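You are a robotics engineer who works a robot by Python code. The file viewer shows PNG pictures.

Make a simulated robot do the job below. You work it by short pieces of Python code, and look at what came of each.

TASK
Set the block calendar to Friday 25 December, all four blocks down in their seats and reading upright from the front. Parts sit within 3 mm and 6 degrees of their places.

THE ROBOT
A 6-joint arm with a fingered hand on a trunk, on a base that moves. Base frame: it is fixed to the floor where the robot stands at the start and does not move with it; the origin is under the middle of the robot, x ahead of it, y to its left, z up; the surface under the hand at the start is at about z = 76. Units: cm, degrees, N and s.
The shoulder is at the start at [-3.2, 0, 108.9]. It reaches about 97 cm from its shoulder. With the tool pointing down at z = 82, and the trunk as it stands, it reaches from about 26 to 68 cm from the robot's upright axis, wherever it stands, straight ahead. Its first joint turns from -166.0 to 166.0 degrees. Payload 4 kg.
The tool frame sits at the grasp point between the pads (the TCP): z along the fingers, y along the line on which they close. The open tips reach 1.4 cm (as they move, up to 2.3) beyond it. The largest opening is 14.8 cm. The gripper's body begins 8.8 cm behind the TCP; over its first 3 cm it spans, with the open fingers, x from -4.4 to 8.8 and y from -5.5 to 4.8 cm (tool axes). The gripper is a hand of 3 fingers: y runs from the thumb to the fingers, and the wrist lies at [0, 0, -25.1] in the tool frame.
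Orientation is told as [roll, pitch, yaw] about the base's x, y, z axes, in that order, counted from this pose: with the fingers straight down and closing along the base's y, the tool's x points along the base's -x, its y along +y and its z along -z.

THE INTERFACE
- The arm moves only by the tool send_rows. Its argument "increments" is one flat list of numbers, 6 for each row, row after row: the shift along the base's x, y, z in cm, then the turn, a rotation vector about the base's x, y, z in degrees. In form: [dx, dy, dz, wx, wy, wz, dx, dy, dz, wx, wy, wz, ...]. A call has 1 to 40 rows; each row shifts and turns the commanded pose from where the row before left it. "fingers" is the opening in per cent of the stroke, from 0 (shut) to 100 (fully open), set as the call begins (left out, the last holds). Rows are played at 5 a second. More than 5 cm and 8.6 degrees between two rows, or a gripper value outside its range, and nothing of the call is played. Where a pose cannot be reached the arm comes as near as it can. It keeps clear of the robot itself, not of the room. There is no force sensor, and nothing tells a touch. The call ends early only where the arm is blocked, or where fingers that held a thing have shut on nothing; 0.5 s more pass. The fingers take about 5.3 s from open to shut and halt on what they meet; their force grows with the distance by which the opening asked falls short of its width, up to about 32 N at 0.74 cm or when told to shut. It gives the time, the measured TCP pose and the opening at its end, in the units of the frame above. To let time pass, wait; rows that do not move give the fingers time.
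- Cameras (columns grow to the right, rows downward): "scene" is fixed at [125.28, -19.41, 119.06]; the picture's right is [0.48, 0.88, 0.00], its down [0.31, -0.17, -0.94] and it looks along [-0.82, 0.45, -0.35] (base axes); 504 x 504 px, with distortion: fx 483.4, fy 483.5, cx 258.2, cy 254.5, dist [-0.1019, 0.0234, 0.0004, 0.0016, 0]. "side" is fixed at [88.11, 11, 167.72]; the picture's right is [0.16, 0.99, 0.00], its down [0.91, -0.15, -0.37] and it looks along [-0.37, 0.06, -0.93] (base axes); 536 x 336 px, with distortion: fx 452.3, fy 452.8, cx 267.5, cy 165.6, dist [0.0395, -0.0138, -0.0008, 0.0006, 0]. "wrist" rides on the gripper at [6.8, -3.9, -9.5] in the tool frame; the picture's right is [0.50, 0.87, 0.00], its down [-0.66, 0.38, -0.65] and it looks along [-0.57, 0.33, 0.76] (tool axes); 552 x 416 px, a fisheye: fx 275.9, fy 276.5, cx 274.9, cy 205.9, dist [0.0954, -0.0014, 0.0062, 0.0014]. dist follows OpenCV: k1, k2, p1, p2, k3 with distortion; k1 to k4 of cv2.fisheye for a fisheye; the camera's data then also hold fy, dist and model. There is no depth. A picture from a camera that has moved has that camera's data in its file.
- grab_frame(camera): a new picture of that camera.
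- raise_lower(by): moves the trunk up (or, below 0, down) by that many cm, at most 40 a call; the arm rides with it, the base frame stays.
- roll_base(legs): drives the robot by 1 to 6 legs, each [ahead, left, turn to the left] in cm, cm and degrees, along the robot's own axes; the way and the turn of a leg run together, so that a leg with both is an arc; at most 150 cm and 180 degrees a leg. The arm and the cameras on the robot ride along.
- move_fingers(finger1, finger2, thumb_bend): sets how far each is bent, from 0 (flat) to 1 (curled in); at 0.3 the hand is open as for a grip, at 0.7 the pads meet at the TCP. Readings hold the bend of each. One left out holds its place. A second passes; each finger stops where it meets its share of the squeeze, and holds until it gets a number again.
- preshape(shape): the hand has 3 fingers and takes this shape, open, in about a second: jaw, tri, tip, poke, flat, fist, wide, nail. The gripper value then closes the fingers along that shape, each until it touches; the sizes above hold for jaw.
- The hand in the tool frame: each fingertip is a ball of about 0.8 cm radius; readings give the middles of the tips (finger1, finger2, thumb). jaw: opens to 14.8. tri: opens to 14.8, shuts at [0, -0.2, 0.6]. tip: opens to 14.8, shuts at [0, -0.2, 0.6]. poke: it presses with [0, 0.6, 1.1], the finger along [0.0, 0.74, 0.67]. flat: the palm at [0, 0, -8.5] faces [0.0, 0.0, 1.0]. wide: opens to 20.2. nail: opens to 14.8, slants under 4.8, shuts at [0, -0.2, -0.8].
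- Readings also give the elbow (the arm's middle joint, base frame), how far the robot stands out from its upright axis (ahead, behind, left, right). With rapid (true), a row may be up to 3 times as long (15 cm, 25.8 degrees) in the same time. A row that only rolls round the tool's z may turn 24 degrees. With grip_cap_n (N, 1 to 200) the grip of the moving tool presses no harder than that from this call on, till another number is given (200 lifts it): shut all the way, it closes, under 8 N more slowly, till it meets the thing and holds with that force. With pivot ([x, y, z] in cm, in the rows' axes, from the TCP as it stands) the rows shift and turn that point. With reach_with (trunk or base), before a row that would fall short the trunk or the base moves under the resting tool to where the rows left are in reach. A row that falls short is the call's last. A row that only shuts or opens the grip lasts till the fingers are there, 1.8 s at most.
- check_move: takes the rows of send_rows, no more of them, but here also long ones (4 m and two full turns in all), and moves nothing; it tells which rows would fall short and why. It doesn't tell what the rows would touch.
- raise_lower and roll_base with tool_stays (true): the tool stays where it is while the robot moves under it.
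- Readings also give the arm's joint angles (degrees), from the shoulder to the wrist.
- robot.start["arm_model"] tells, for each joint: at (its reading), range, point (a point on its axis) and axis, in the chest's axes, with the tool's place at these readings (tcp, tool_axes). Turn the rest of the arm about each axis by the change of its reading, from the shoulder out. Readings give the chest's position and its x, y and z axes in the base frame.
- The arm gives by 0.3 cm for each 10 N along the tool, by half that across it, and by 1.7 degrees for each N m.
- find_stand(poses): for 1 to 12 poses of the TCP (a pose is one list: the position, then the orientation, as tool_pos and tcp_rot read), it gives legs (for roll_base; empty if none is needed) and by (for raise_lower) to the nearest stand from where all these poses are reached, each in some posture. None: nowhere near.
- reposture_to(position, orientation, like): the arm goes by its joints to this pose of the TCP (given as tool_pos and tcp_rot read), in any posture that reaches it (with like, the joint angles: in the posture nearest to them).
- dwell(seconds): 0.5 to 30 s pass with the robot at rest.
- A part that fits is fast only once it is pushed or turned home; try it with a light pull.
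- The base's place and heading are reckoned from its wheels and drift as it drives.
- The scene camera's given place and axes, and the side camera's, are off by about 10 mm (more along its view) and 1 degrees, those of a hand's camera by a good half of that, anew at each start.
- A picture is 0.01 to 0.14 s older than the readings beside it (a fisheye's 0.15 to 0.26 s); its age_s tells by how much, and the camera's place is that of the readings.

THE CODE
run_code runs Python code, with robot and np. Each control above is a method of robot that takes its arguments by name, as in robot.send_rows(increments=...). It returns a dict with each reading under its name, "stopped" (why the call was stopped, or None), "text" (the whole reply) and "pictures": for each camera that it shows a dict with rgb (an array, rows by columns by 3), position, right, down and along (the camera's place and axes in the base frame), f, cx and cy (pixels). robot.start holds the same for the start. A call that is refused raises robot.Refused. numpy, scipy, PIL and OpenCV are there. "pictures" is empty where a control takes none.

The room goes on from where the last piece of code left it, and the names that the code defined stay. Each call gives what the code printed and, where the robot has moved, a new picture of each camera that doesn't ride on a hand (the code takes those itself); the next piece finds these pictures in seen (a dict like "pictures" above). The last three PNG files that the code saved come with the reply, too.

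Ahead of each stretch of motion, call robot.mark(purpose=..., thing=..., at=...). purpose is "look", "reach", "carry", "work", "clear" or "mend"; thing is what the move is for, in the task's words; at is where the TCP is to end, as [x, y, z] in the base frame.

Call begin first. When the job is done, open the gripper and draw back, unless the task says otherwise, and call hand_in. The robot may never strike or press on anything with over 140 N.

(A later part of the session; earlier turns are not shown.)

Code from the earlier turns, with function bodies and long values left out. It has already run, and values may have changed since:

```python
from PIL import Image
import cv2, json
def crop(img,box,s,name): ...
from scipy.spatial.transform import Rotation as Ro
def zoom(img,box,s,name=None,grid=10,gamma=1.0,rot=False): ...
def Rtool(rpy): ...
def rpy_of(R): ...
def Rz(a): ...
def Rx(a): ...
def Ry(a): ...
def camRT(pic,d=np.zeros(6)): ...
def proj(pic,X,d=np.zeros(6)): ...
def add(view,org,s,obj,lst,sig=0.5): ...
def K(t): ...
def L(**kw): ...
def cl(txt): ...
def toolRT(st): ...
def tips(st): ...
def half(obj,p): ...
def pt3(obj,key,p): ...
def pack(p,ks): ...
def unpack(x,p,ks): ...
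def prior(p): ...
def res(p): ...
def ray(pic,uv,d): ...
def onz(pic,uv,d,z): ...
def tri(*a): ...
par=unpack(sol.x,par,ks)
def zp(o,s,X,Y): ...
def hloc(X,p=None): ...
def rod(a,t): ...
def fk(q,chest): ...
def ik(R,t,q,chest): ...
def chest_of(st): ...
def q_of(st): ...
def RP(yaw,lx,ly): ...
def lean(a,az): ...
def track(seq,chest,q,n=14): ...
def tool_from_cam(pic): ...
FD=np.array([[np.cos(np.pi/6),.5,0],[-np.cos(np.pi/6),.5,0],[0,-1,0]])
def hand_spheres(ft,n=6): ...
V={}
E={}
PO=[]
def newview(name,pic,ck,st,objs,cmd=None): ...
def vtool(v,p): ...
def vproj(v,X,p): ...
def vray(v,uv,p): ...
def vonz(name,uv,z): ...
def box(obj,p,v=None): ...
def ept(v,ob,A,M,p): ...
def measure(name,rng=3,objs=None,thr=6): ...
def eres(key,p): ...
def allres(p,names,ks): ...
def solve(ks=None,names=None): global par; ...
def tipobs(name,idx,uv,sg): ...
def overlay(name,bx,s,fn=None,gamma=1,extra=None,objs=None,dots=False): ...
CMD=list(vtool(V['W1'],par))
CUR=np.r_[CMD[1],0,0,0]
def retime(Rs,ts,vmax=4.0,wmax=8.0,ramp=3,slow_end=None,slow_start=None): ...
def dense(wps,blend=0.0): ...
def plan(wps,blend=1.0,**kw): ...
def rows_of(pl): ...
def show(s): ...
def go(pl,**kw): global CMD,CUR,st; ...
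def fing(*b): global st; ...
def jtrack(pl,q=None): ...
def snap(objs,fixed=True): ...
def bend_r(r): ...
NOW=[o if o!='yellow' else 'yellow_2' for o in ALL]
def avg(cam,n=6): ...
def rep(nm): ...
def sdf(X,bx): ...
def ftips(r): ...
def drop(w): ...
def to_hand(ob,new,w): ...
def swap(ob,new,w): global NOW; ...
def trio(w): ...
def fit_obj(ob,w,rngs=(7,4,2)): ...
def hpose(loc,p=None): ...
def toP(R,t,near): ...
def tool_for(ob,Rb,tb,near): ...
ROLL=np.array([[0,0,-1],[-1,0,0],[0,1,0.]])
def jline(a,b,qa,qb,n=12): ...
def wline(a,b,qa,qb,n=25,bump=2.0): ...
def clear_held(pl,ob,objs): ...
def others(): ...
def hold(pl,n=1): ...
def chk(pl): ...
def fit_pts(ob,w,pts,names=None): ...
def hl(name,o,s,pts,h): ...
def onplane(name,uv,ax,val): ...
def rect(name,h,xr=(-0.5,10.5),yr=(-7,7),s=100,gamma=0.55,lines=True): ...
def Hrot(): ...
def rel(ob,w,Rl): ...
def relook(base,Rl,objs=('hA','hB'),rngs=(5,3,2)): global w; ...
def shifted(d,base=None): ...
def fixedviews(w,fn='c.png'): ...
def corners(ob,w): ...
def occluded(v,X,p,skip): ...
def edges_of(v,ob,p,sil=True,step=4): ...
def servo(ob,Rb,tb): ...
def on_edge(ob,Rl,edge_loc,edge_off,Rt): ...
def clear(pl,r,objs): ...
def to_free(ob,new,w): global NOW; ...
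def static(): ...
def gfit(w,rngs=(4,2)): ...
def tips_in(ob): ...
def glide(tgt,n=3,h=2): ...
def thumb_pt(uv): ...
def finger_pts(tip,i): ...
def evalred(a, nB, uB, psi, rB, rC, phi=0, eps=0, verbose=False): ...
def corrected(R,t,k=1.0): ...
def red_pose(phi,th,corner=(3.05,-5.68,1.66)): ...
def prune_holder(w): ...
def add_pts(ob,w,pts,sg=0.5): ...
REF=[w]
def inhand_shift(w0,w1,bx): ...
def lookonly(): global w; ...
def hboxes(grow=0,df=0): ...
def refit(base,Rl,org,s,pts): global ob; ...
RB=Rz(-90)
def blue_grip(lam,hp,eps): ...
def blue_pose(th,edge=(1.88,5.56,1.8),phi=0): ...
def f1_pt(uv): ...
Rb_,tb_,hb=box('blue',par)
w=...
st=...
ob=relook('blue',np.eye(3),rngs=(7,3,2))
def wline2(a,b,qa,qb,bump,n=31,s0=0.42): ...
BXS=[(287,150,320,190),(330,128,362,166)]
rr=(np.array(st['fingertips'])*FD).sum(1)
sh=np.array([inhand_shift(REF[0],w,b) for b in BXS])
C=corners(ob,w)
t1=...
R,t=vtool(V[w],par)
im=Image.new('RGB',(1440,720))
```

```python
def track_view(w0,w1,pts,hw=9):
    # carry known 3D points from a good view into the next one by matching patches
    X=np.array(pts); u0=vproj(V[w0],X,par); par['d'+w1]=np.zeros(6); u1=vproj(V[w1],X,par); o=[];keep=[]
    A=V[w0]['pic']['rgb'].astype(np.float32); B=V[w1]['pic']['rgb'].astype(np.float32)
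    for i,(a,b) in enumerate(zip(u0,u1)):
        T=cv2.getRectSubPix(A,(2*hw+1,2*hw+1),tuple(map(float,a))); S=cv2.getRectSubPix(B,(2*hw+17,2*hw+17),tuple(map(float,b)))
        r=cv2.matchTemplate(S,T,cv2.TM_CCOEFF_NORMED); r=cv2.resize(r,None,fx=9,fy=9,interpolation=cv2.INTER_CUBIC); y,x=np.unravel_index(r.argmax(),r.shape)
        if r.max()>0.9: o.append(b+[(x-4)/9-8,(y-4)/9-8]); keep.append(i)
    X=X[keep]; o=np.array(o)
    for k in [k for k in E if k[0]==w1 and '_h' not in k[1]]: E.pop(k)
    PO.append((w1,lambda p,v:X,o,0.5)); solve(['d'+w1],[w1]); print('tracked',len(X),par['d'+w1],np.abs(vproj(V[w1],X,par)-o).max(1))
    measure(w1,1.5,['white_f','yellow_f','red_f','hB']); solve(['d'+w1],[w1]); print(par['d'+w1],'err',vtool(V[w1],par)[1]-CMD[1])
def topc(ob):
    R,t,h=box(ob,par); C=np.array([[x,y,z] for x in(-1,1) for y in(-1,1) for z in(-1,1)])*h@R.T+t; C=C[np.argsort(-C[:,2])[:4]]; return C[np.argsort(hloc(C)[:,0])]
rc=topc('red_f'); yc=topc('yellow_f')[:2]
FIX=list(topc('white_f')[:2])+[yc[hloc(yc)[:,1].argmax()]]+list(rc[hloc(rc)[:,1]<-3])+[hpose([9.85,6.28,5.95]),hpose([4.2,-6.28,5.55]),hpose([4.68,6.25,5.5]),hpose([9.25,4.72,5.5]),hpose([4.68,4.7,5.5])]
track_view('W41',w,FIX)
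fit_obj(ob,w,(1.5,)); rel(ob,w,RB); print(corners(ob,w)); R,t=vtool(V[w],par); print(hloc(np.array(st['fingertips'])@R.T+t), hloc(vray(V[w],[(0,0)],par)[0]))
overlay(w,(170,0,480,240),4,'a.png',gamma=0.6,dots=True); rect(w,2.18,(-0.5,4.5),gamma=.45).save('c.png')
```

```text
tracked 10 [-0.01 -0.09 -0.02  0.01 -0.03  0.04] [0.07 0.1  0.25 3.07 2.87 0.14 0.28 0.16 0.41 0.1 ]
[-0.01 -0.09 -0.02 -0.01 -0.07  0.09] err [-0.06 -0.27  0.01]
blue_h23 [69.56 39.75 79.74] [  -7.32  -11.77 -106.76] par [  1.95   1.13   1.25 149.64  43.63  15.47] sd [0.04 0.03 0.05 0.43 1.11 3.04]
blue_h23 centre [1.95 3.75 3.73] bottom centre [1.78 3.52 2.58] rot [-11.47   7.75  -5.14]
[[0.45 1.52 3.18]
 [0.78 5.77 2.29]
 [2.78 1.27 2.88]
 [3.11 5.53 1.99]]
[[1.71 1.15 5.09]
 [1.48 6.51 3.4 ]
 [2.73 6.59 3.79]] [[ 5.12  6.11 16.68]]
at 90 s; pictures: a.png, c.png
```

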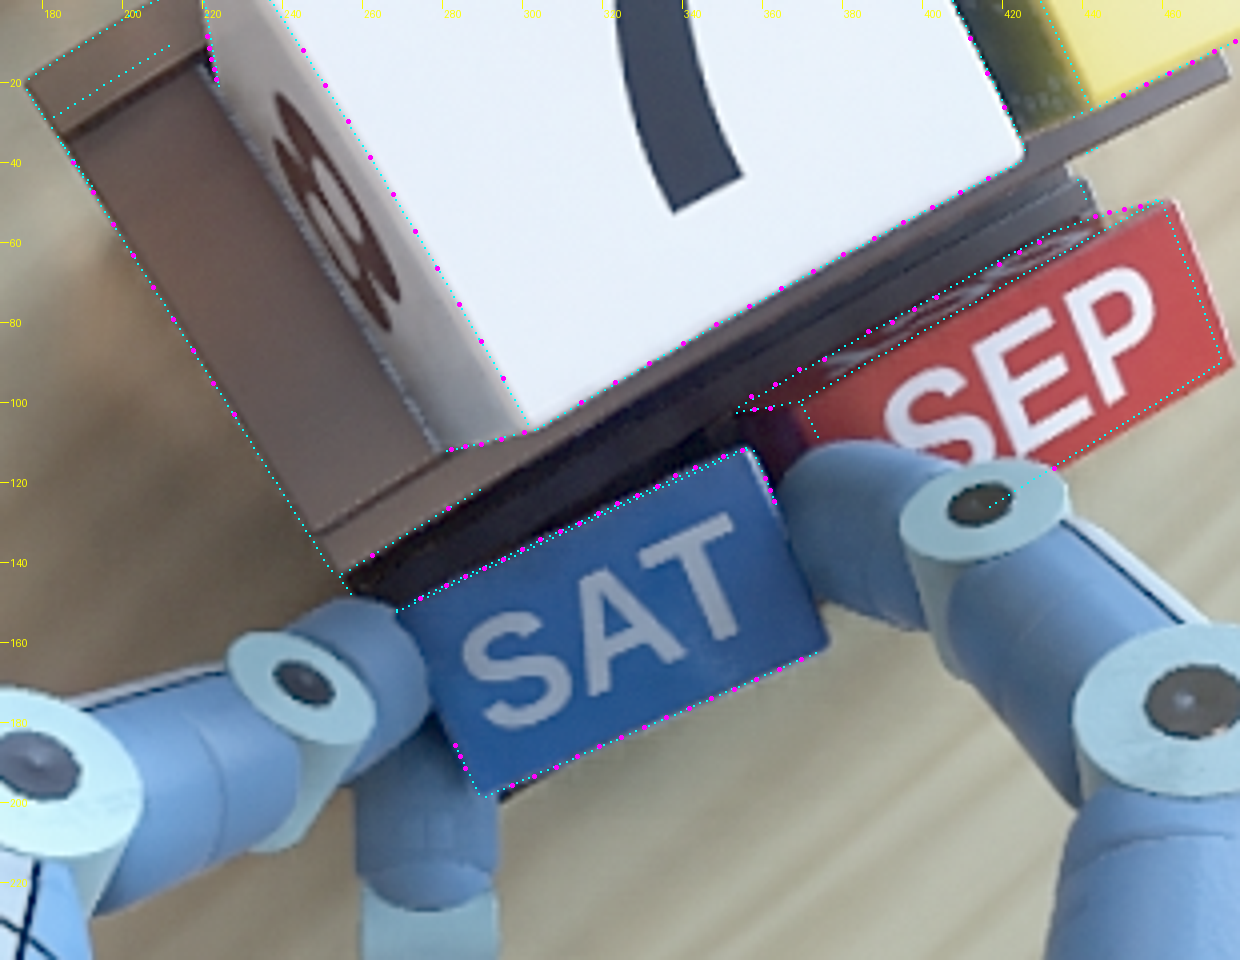

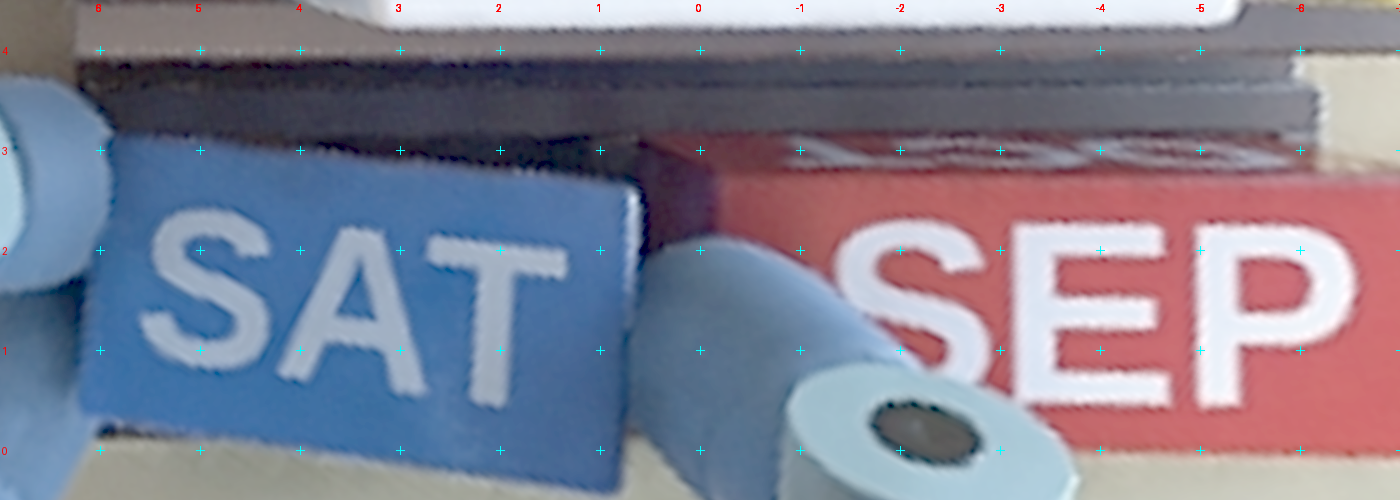

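```python
def about(piv,Rl,d=(0,0,0)):
    Rw=Hrot()@Rl@Hrot().T; pv=hpose(piv); return toP(Rw@CMD[0],pv+Rw@(CMD[1]-pv)+Hrot()@np.array(d,float),CUR[3])
t1=about([3.1,5.55,2.0],Rz(2.5)@Rx(-4),[0.05,-0.05,0.45])
robot.mark(purpose='mend',thing='blue weekday block (FRI)',at=[float(x) for x in t1[:3]])
go(hold(np.array([shifted([0,0,0.3]),(shifted([0,0,0.45])+t1)/2,t1]),3))
FIX2=FIX[:3]+FIX[5:]
def look2():
    global w
    w=snap(NOW); track_view('W41',w,FIX2); print([inhand_shift(r,w,b) for r in dict.fromkeys(['W41',REF[0]]) for b in BXS])
look2(); print(corners(ob,w))
overlay(w,(240,65,440,235),6,'a.png',gamma=0.6); overlay(w,(170,0,490,240),4,'b.png',gamma=0.6); rect(w,2.18,(-0.5,4.5),gamma=.45).save('c.png')
```

```text
{'t': 91.6, 'tool_pos': [70.02, 42.55, 80.66], 'tcp_rot': [-4.8, 26.4, 109.9], 'finger_gap': 4.18, 'bend': [0.46, 0.7, 0.69], 'fingertips': [[4.47, 2.54, 0.68], [-0.7, 0.36, 0.66], [-0.01, -0.93, 0.52]], 'joint angles': [-36.7, 54.8, 0.0, 69.3, 141.3, -58.2, 39.2], 'chest position': [10.62, 14.29, 109.38], 'stopped': None}
rows 6 err [ 0.12 -0.02  0.07] [0.07 0.07 0.29]
tracked 5 [-0.04 -0.06 -0.04  0.06  0.   -0.04] [0.47 0.22 1.65 1.42 0.37]
[-0.06 -0.11 -0.07 -0.05  0.02  0.14] err [-0.01 -0.18 -0.08]
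[array([-3.69, -1.93,  0.96]), array([-3.1 , -0.82,  0.96]), array([3.86, 2.92, 0.96]), array([3.17, 1.24, 0.96])]
[[0.71 1.54 3.77]
 [0.85 5.74 2.61]
 [3.06 1.39 3.49]
 [3.19 5.59 2.33]]
at 92 s; pictures: scene, side, a.png, b.png, c.png
```

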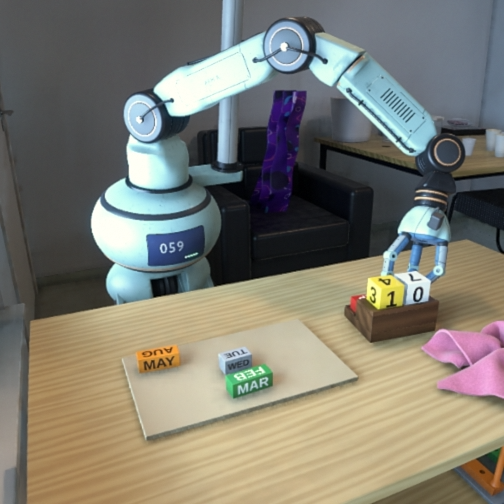

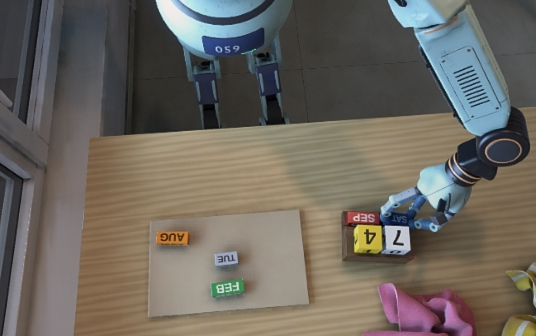

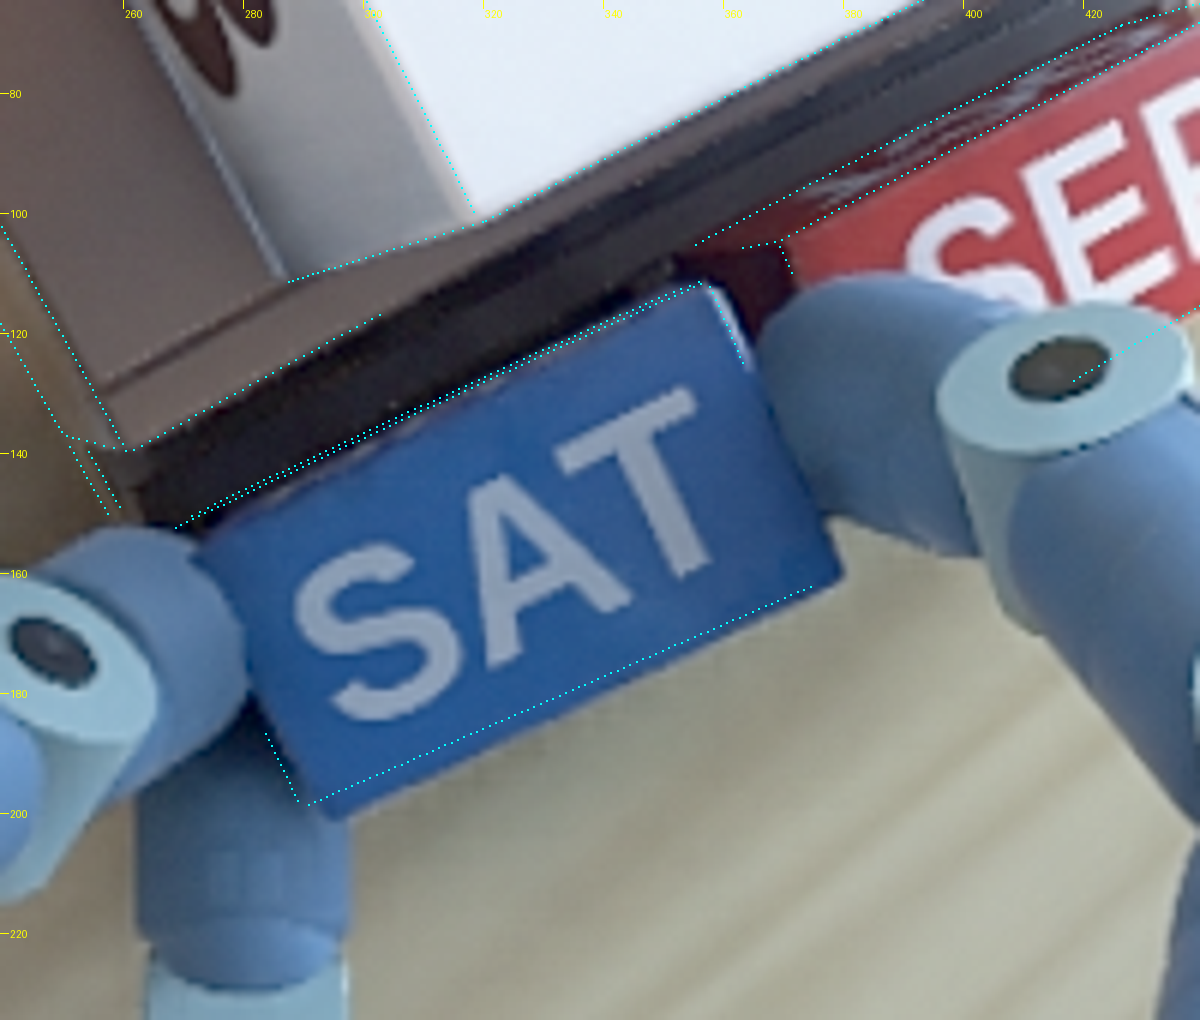

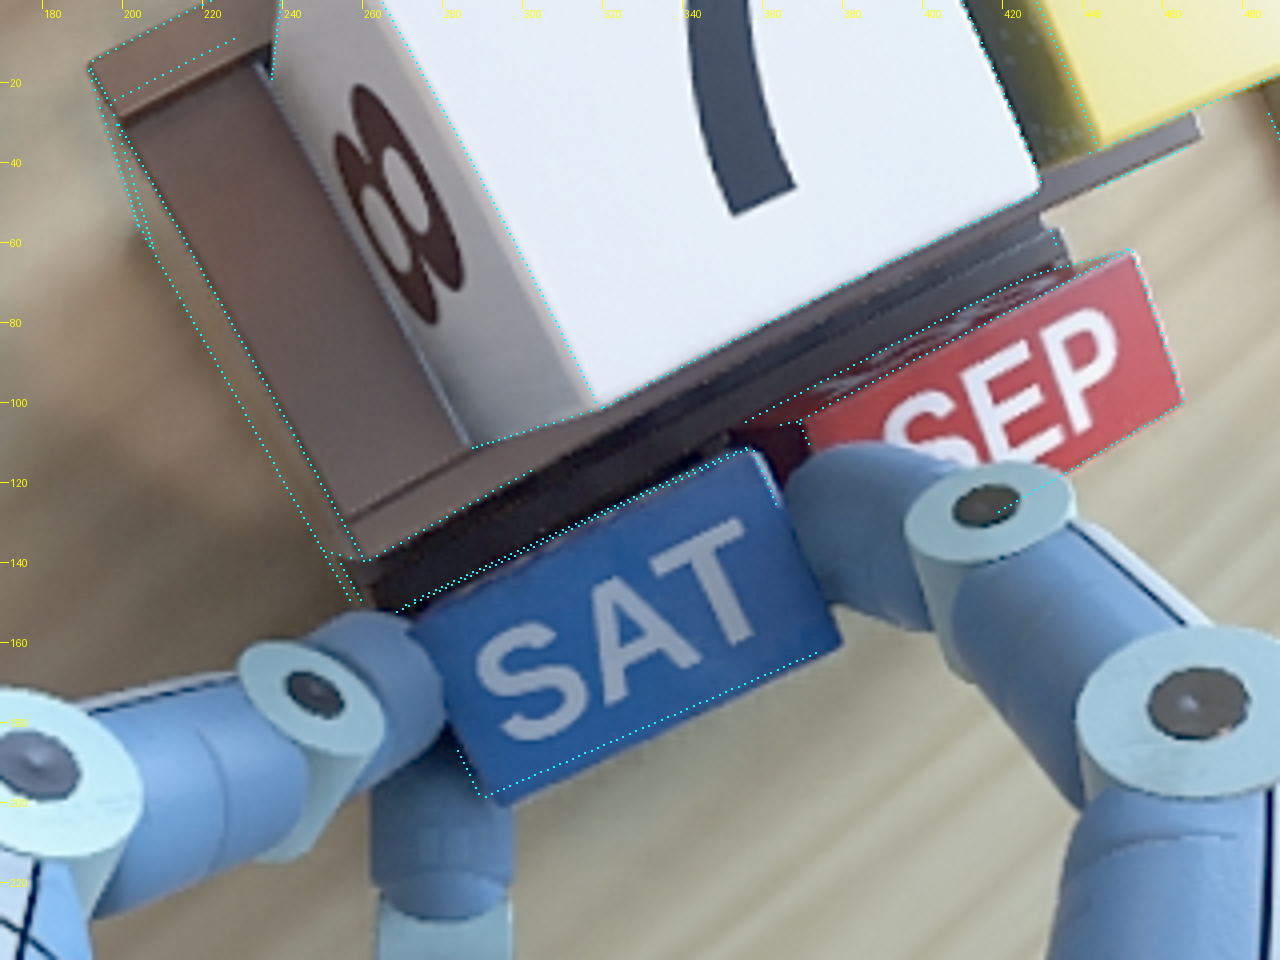

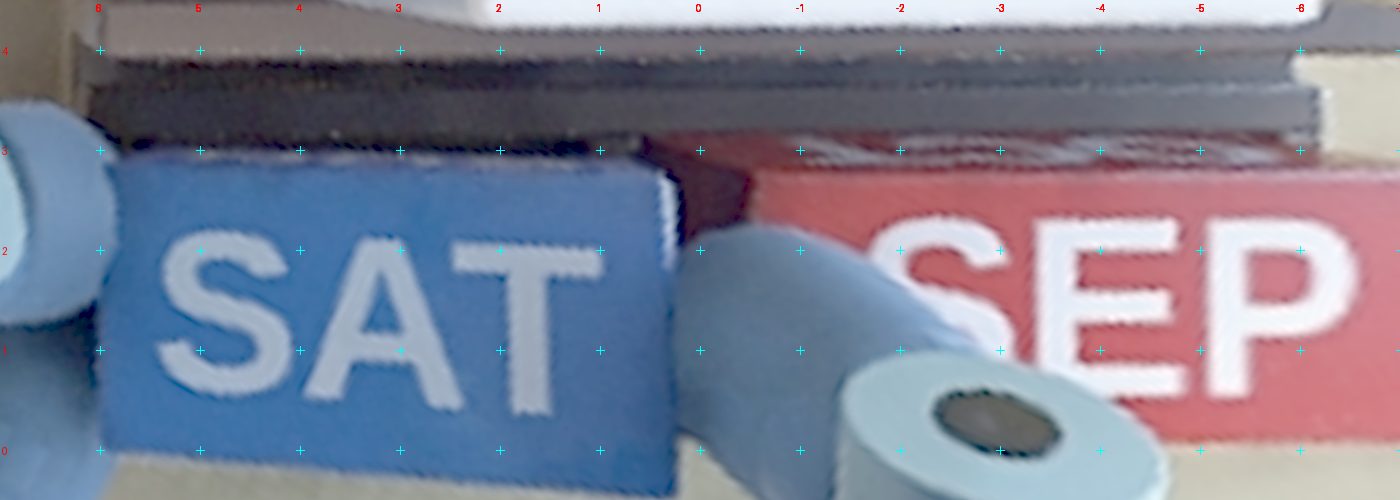

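```python
refit('blue',RB,(240,65),6,[('+++',724,286),('-++',192,548),('+-+',845,580),('--+',330,822),('++-',692,282),('-+-',232,515)]); print(tips_in(ob)+hb)
R,t=vtool(V[w],par); print(hloc(np.array(st['fingertips'])@R.T+t))
overlay(w,(255,95,395,215),9,'a.png',gamma=0.6,dots=True)
def tips_at(v): return hloc(np.array(st['fingertips'])@RP(*v[3:]).T+v[:3])
for th,e in[(15,(1.9,5.57,2.0)),(16,(1.9,5.55,1.9)),(17,(1.9,5.52,1.82)),(-7.5,(1.9,7.05,2.42))]:
    v_=tool_for(ob,*blue_pose(th,e),-252); print(th,tips_at(v_).ravel(),clear([v_],[5.4,1.3,1.3],['red_f','white_f']),jtrack([v_]).round(0))
```

```text
blue_h24 [69.62 39.75 80.27] [  -5.61  -18.11 -101.49] par [  2.03   1.27   1.18 152.51  40.37  11.56] sd [0.02 0.02 0.04 0.41 0.53 0.97]
blue_h24 centre [2.01 3.76 4.27] bottom centre [1.9  3.39 3.15] rot [-18.14   5.42  -0.03]
[[0.69 5.48 2.58]
 [0.76 1.34 3.94]
 [3.05 5.44 2.36]
 [3.11 1.3  3.72]]
[[ 4.91  1.06  1.8 ]
 [-0.65  0.49  1.32]
 [-0.71  1.77  2.03]]
[[1.98 1.36 5.71]
 [1.29 6.5  3.59]
 [2.64 6.76 4.12]]
15 [1.77 1.29 5.01 1.2  6.54 3.11 2.49 6.78 3.78] {'red_f': 0.25, 'white_f': 2.17, 'table': 2.12, 'holder': 0.11} [[-37.  52.  77. 133. -51.  49.   0.]]
16 [1.77 1.33 4.98 1.2  6.54 2.99 2.49 6.79 3.65] {'red_f': 0.25, 'white_f': 2.17, 'table': 2.0, 'holder': 0.01} [[-38.  53.  76. 133. -52.  49.   0.]]
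17 [1.77 1.35 4.97 1.2  6.53 2.9  2.49 6.79 3.55] {'red_f': 0.26, 'white_f': 2.17, 'table': 1.9, 'holder': -0.08} [[-38.  54.  75. 133. -53.  49.   0.]]
-7.5 [1.77 1.95 3.56 1.2  7.52 3.82 2.49 7.49 4.52] {'red_f': 0.12, 'white_f': 2.47, 'table': 2.79, 'holder': 0.76} [[-32.  43.  94. 129. -22.  60.   0.]]
at 92 s; pictures: a.png
```

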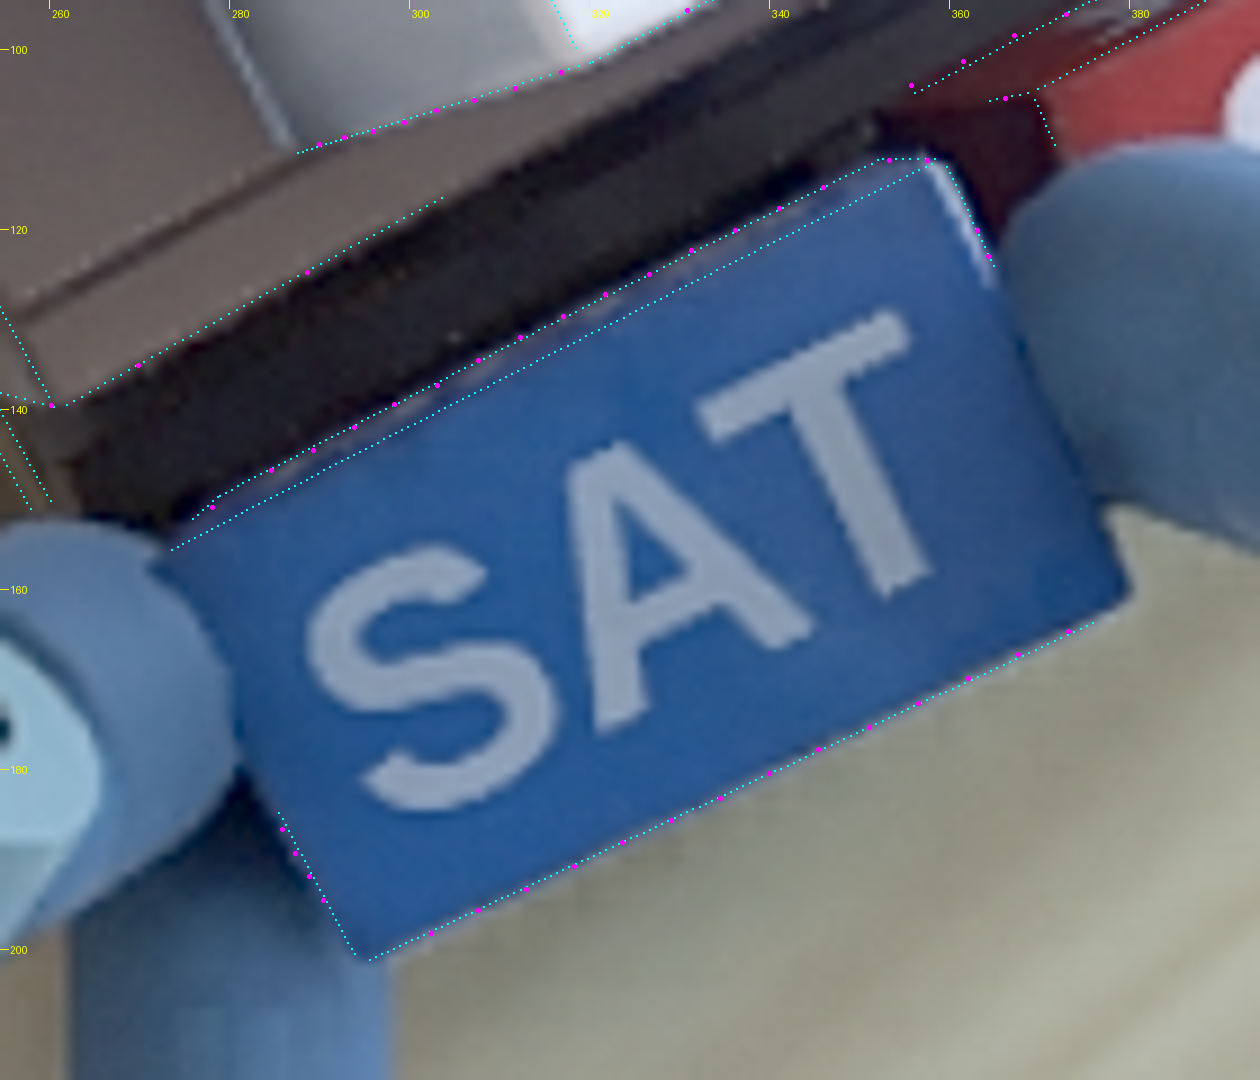

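```python
def blue_pose2(th,phi,corner,yaw=0):
    Rt=Rz(yaw)@Rx(th)@Ry(phi); return Hrot()@Rt@RB,hpose(np.array(corner)-Rt@[hb[1],-hb[0],-hb[2]])
t1=servo(ob,*blue_pose2(10,4,(3.05,2.98,2.38))); m=servo(ob,*blue_pose2(-6,4.5,(3.05,2.5,3.1)))
pl=hold(plan([m,t1],blend=0.5,vmax=0.8,wmax=6,ramp=2),3); print(len(pl))
off=vtool(V[w],par)[1]-CMD[1]
for v_ in pl[:-3]:
    v_=v_+np.r_[off,0,0,0]; q=par[ob]; Cn=hloc((np.array([[x,y,-1] for x in(-1,1) for y in(-1,1)])*hb@Ro.from_rotvec(np.radians(q[3:])).as_matrix().T+q[:3])@RP(*v_[3:]).T+v_[:3])
    print(tips_at(v_)[0],Cn[:,2].min().round(2),clear([v_],[5.2,.85,.9],['red_f','white_f','yellow_f']))
if chk(pl):
    robot.mark(purpose='carry',thing='blue weekday block (FRI)',at=[float(x) for x in t1[:3]-[0,0,.55]])
    go(pl); lookonly(); print([inhand_shift(REF[0],w,b) for b in BXS]); rel(ob,w,RB); print(corners(ob,w))
    overlay(w,(255,95,395,215),9,'a.png',gamma=0.6); overlay(w,(130,0,490,260),3,'b.png',gamma=0.6); rect(w,2.18,(-0.5,4.5),(-5,9),gamma=.45).save('c.png')
```

```text
9
[1.92 1.52 5.56] 2.42 {'red_f': 0.9, 'white_f': 2.01, 'yellow_f': 2.66, 'table': 2.92, 'holder': 0.86}
[1.88 1.88 5.25] 2.55 {'red_f': 0.89, 'white_f': 2.05, 'yellow_f': 2.89, 'table': 3.13, 'holder': 1.1}
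[1.85 2.12 4.93] 2.69 {'red_f': 0.88, 'white_f': 2.09, 'yellow_f': 3.06, 'table': 3.34, 'holder': 1.29}
[1.84 2.08 4.61] 2.74 {'red_f': 0.71, 'white_f': 2.11, 'yellow_f': 3.05, 'table': 3.56, 'holder': 1.27}
[1.83 2.09 4.29] 2.49 {'red_f': 0.64, 'white_f': 2.17, 'yellow_f': 3.09, 'table': 3.55, 'holder': 1.24}
[1.83 2.11 4.14] 2.38 {'red_f': 0.58, 'white_f': 2.21, 'yellow_f': 3.11, 'table': 3.39, 'holder': 1.21}
every row is in reach
{'t': 93.5, 'tool_pos': [70.06, 43.14, 81.6], 'tcp_rot': [-20.4, 2.8, 104.9], 'finger_gap': 4.18, 'bend': [0.46, 0.7, 0.69], 'fingertips': [[4.47, 2.54, 0.68], [-0.7, 0.36, 0.66], [-0.01, -0.93, 0.52]], 'joint angles': [-30.2, 42.1, 0.0, 92.3, 145.7, -21.9, 44.0], 'chest position': [10.61, 14.28, 109.38], 'stopped': None}
rows 9 err [ 0.05 -0.15  0.07] [-0.2  -0.11  0.06]
d [-0.   -0.03 -0.06  0.   -0.04  0.  ] err [-0.01 -0.26 -0.07]
W44 {'white_f': '30 0.03/0.09', 'yellow_f': '12 0.14/0.31', 'red_f': '43 -0.22/0.27', 'hA': '1 0.88/0.88', 'hB': '11 -0.23/0.23'}
[array([0.02, 0.04, 0.99]), array([0.03, 0.01, 1.  ])]
blue_h24 centre [1.95 4.82 4.02] bottom centre [1.87 5.02 2.86] rot [ 9.72  3.85 -0.02]
[[0.68 2.87 2.57]
 [0.7  7.16 3.3 ]
 [3.04 2.88 2.41]
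 [3.06 7.18 3.14]]
at 94 s; pictures: scene, side, a.png, b.png, c.png
```

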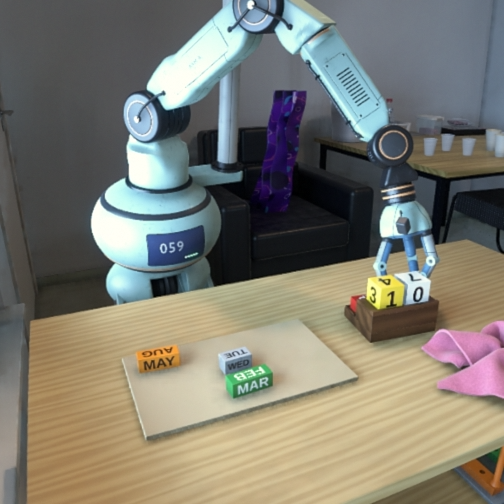

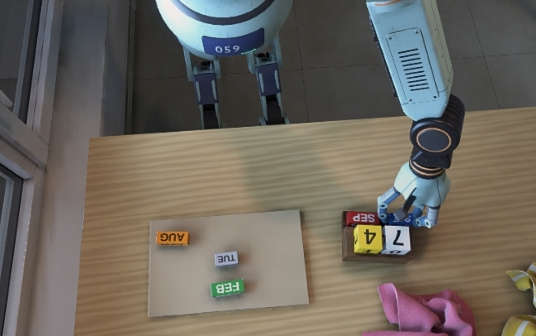

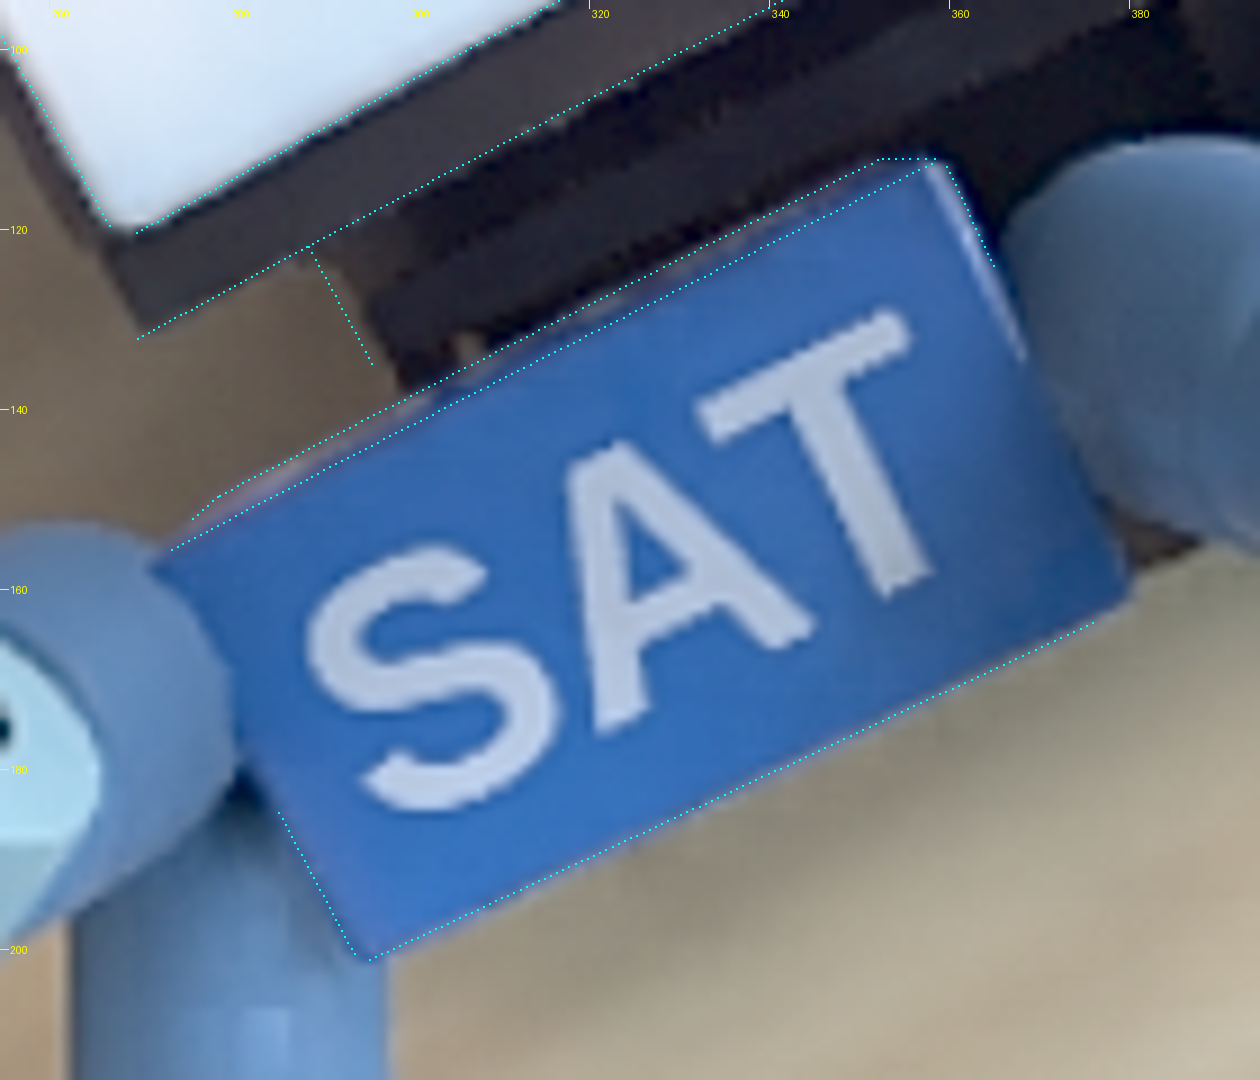

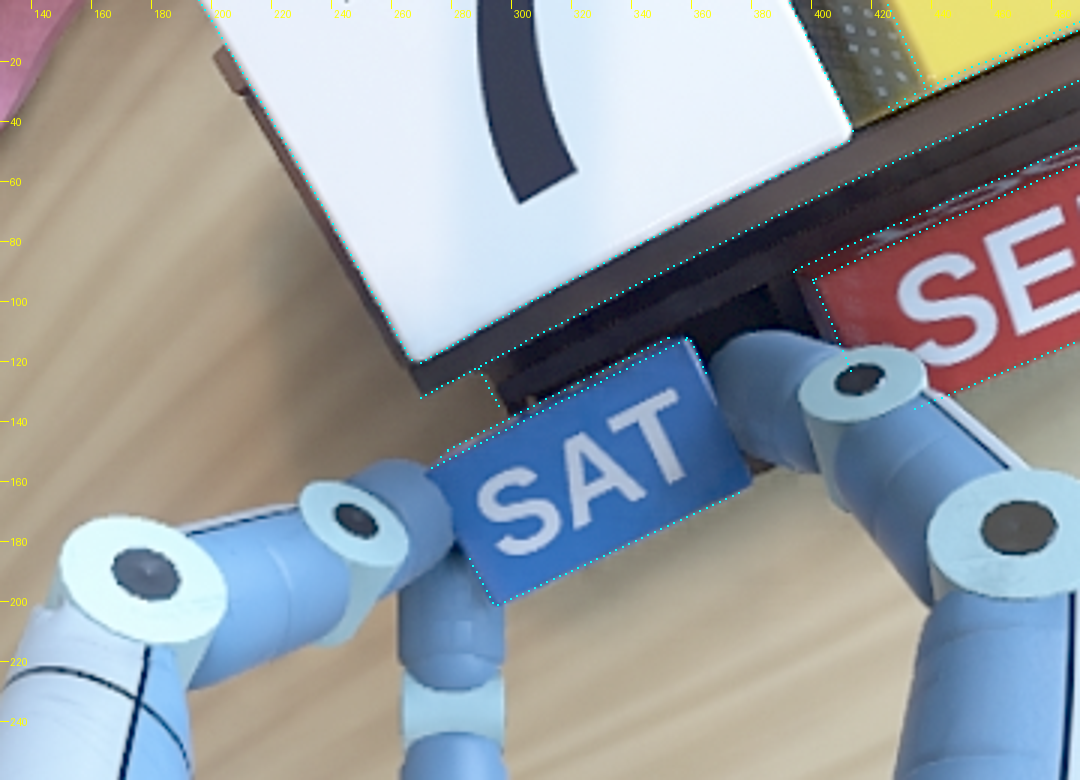

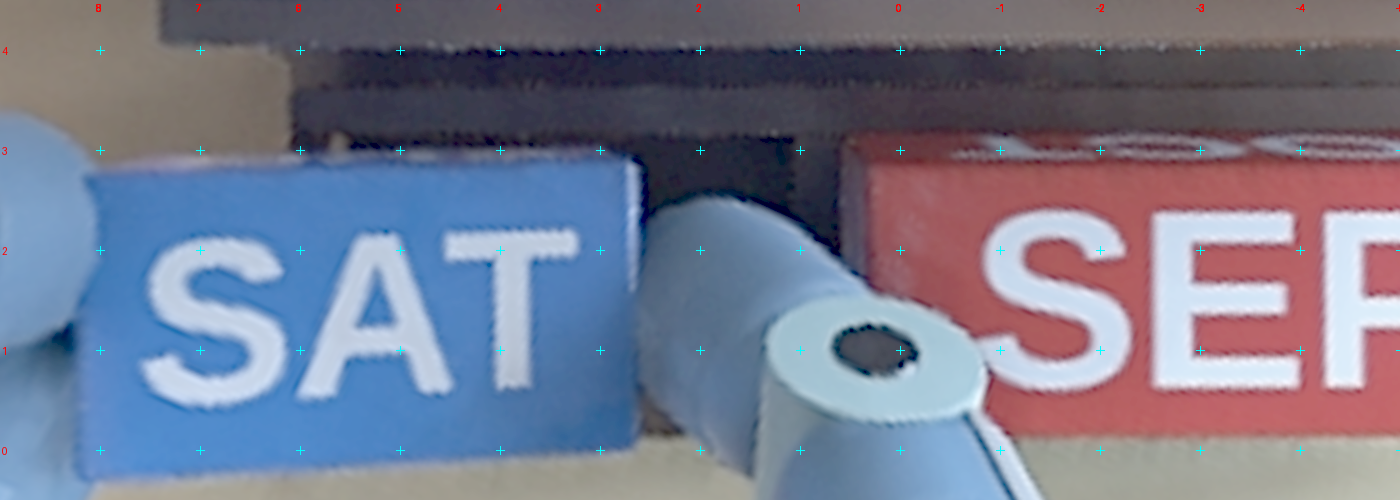

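```python
t1=servo(ob,*blue_pose2(10,3,(3.10,2.93,2.04)))
go(glide(t1,3,2)); lookonly(); sh=np.array([inhand_shift(REF[0],w,b) for b in BXS]); print(sh); C=corners(ob,w); print(C)
if abs(sh[:,:2]).max()<1.2 and C[:,2].min()<2.15 and C[:2,0].min()>0.67:
    t1=servo(ob,*blue_pose2(9,0.5,(3.09,2.93,1.86)))
    go(glide(t1,3,2)); lookonly(); print([inhand_shift(REF[0],w,b) for b in BXS]); print(corners(ob,w))
overlay(w,(255,95,395,215),9,'a.png',gamma=0.6); rect(w,2.18,(-0.5,4.5),(-5,9),gamma=.45).save('c.png')
R,t=vtool(V[w],par); print(hloc(np.array(st['fingertips'])@R.T+t))
```

```text
{'t': 94.6, 'tool_pos': [70.12, 43.23, 80.95], 'tcp_rot': [-21.0, 2.9, 105.2], 'finger_gap': 4.18, 'bend': [0.46, 0.7, 0.69], 'fingertips': [[4.47, 2.54, 0.68], [-0.7, 0.36, 0.66], [-0.01, -0.93, 0.52]], 'joint angles': [-30.2, 42.5, 0.0, 92.9, 143.2, -20.5, 46.2], 'chest position': [10.61, 14.29, 109.38], 'stopped': None}
rows 5 err [ 0.11 -0.09 -0.21] [-0.23  0.2   0.19]
d [-0.01 -0.05  0.01  0.03 -0.03  0.12] err [-0.04 -0.16 -0.18]
W45 {'white_f': '44 0.06/0.12', 'yellow_f': '13 -0.07/0.19', 'red_f': '38 -0.25/0.26', 'hA': '1 0.94/0.94', 'hB': '12 -0.04/0.25'}
[[0.02 0.04 0.99]
 [0.04 0.02 1.  ]]
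[[0.67 7.28 2.81]
 [0.69 2.99 2.05]
 [3.03 7.32 2.68]
 [3.05 3.03 1.92]]
[[1.85 2.15 3.66]
 [1.23 7.7  4.2 ]
 [2.56 7.65 4.83]]
at 95 s; pictures: scene, side, a.png, c.png
```

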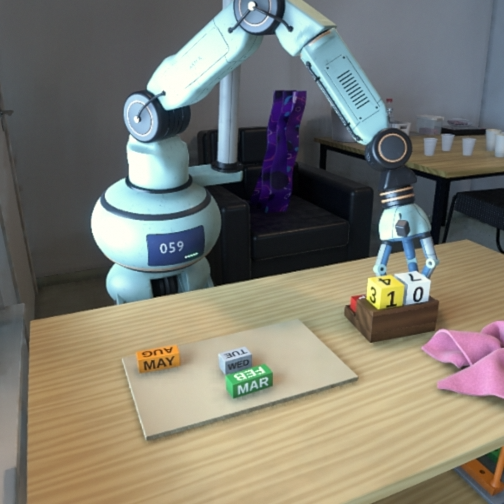

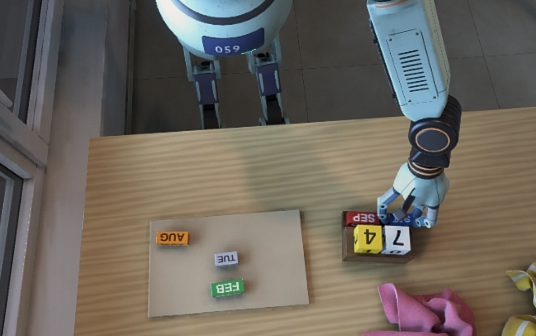

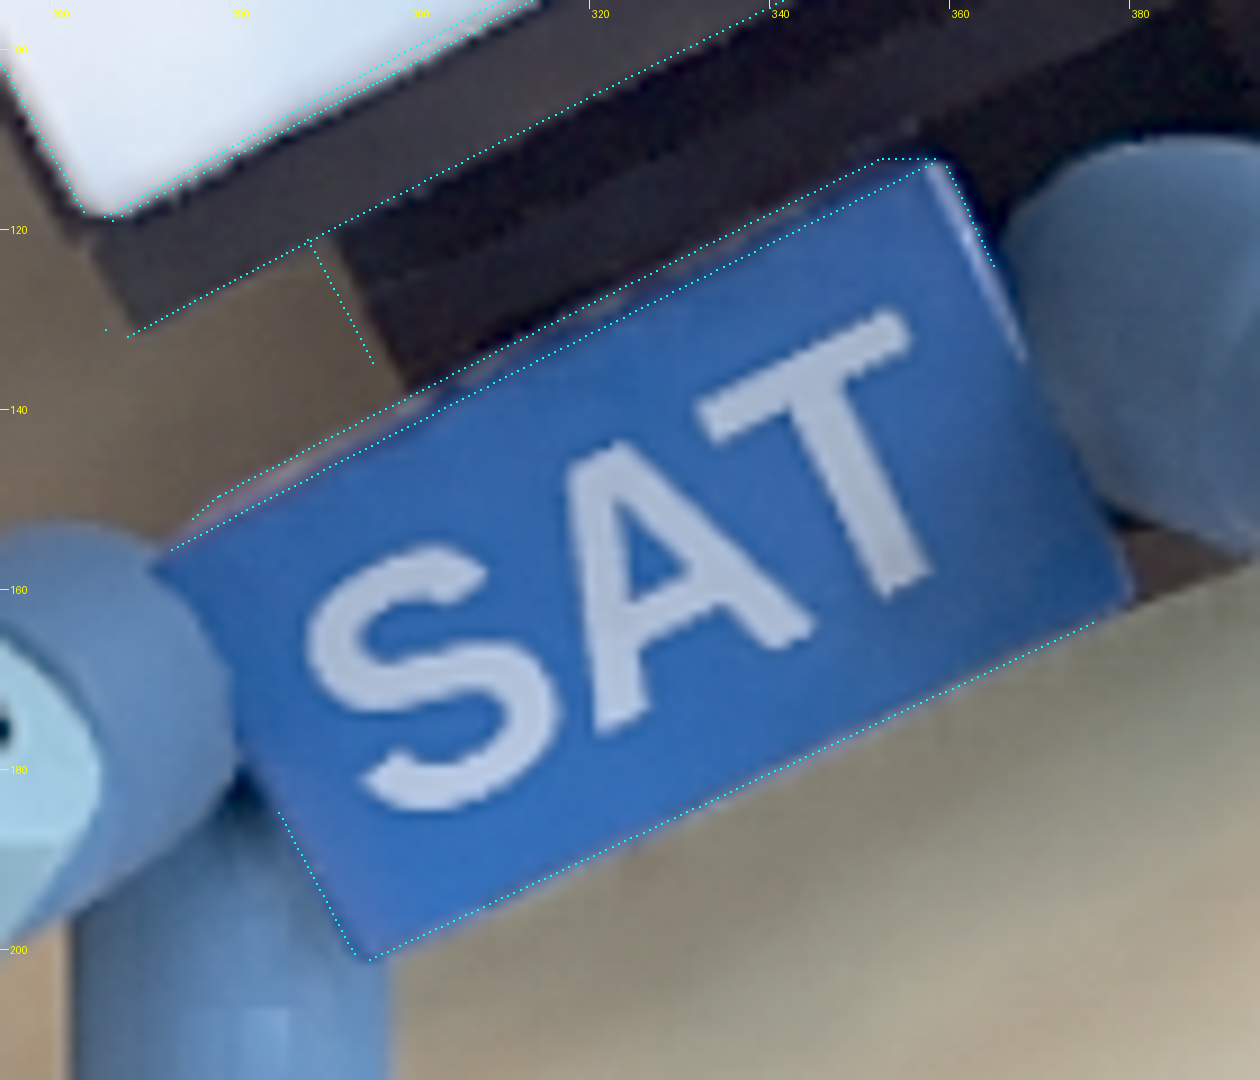

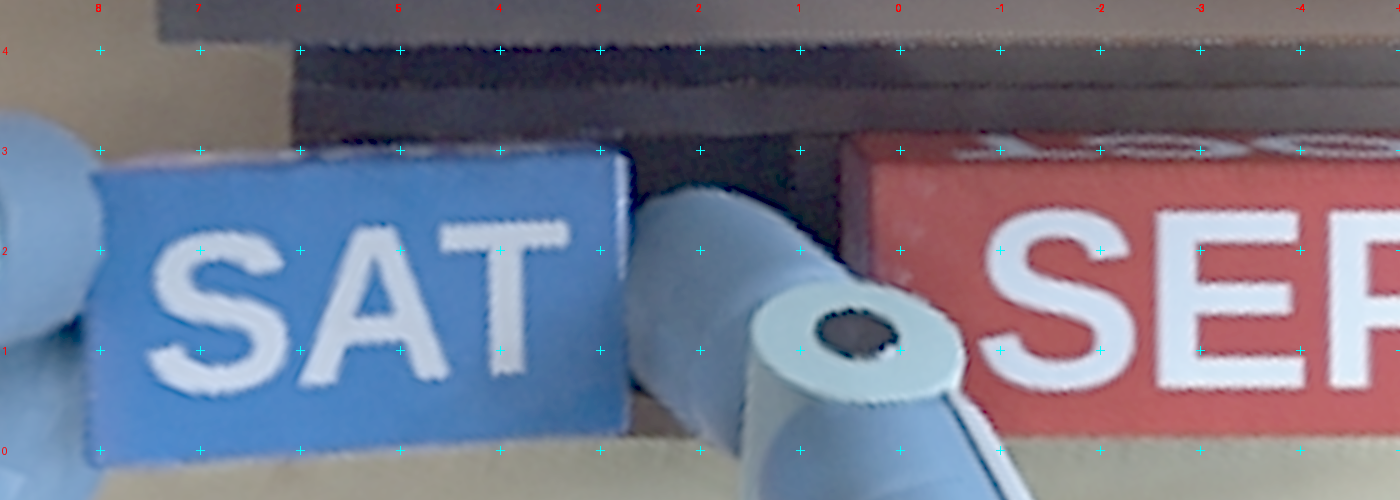

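```python
print(corners(ob,w)); print(tips_at(CUR))
overlay(w,(100,60,452,360),3,'o1.png',0.6)
Image.fromarray(V[w]['pic']['rgb']).resize((1104,832)).save('o2.png')
```

```text
[[0.67 7.28 2.81]
 [0.69 2.99 2.05]
 [3.03 7.32 2.68]
 [3.05 3.03 1.92]]
[[1.84 2.33 3.82]
 [1.24 7.88 4.38]
 [2.57 7.82 5.01]]
at 95 s; pictures: o1.png, o2.png
```

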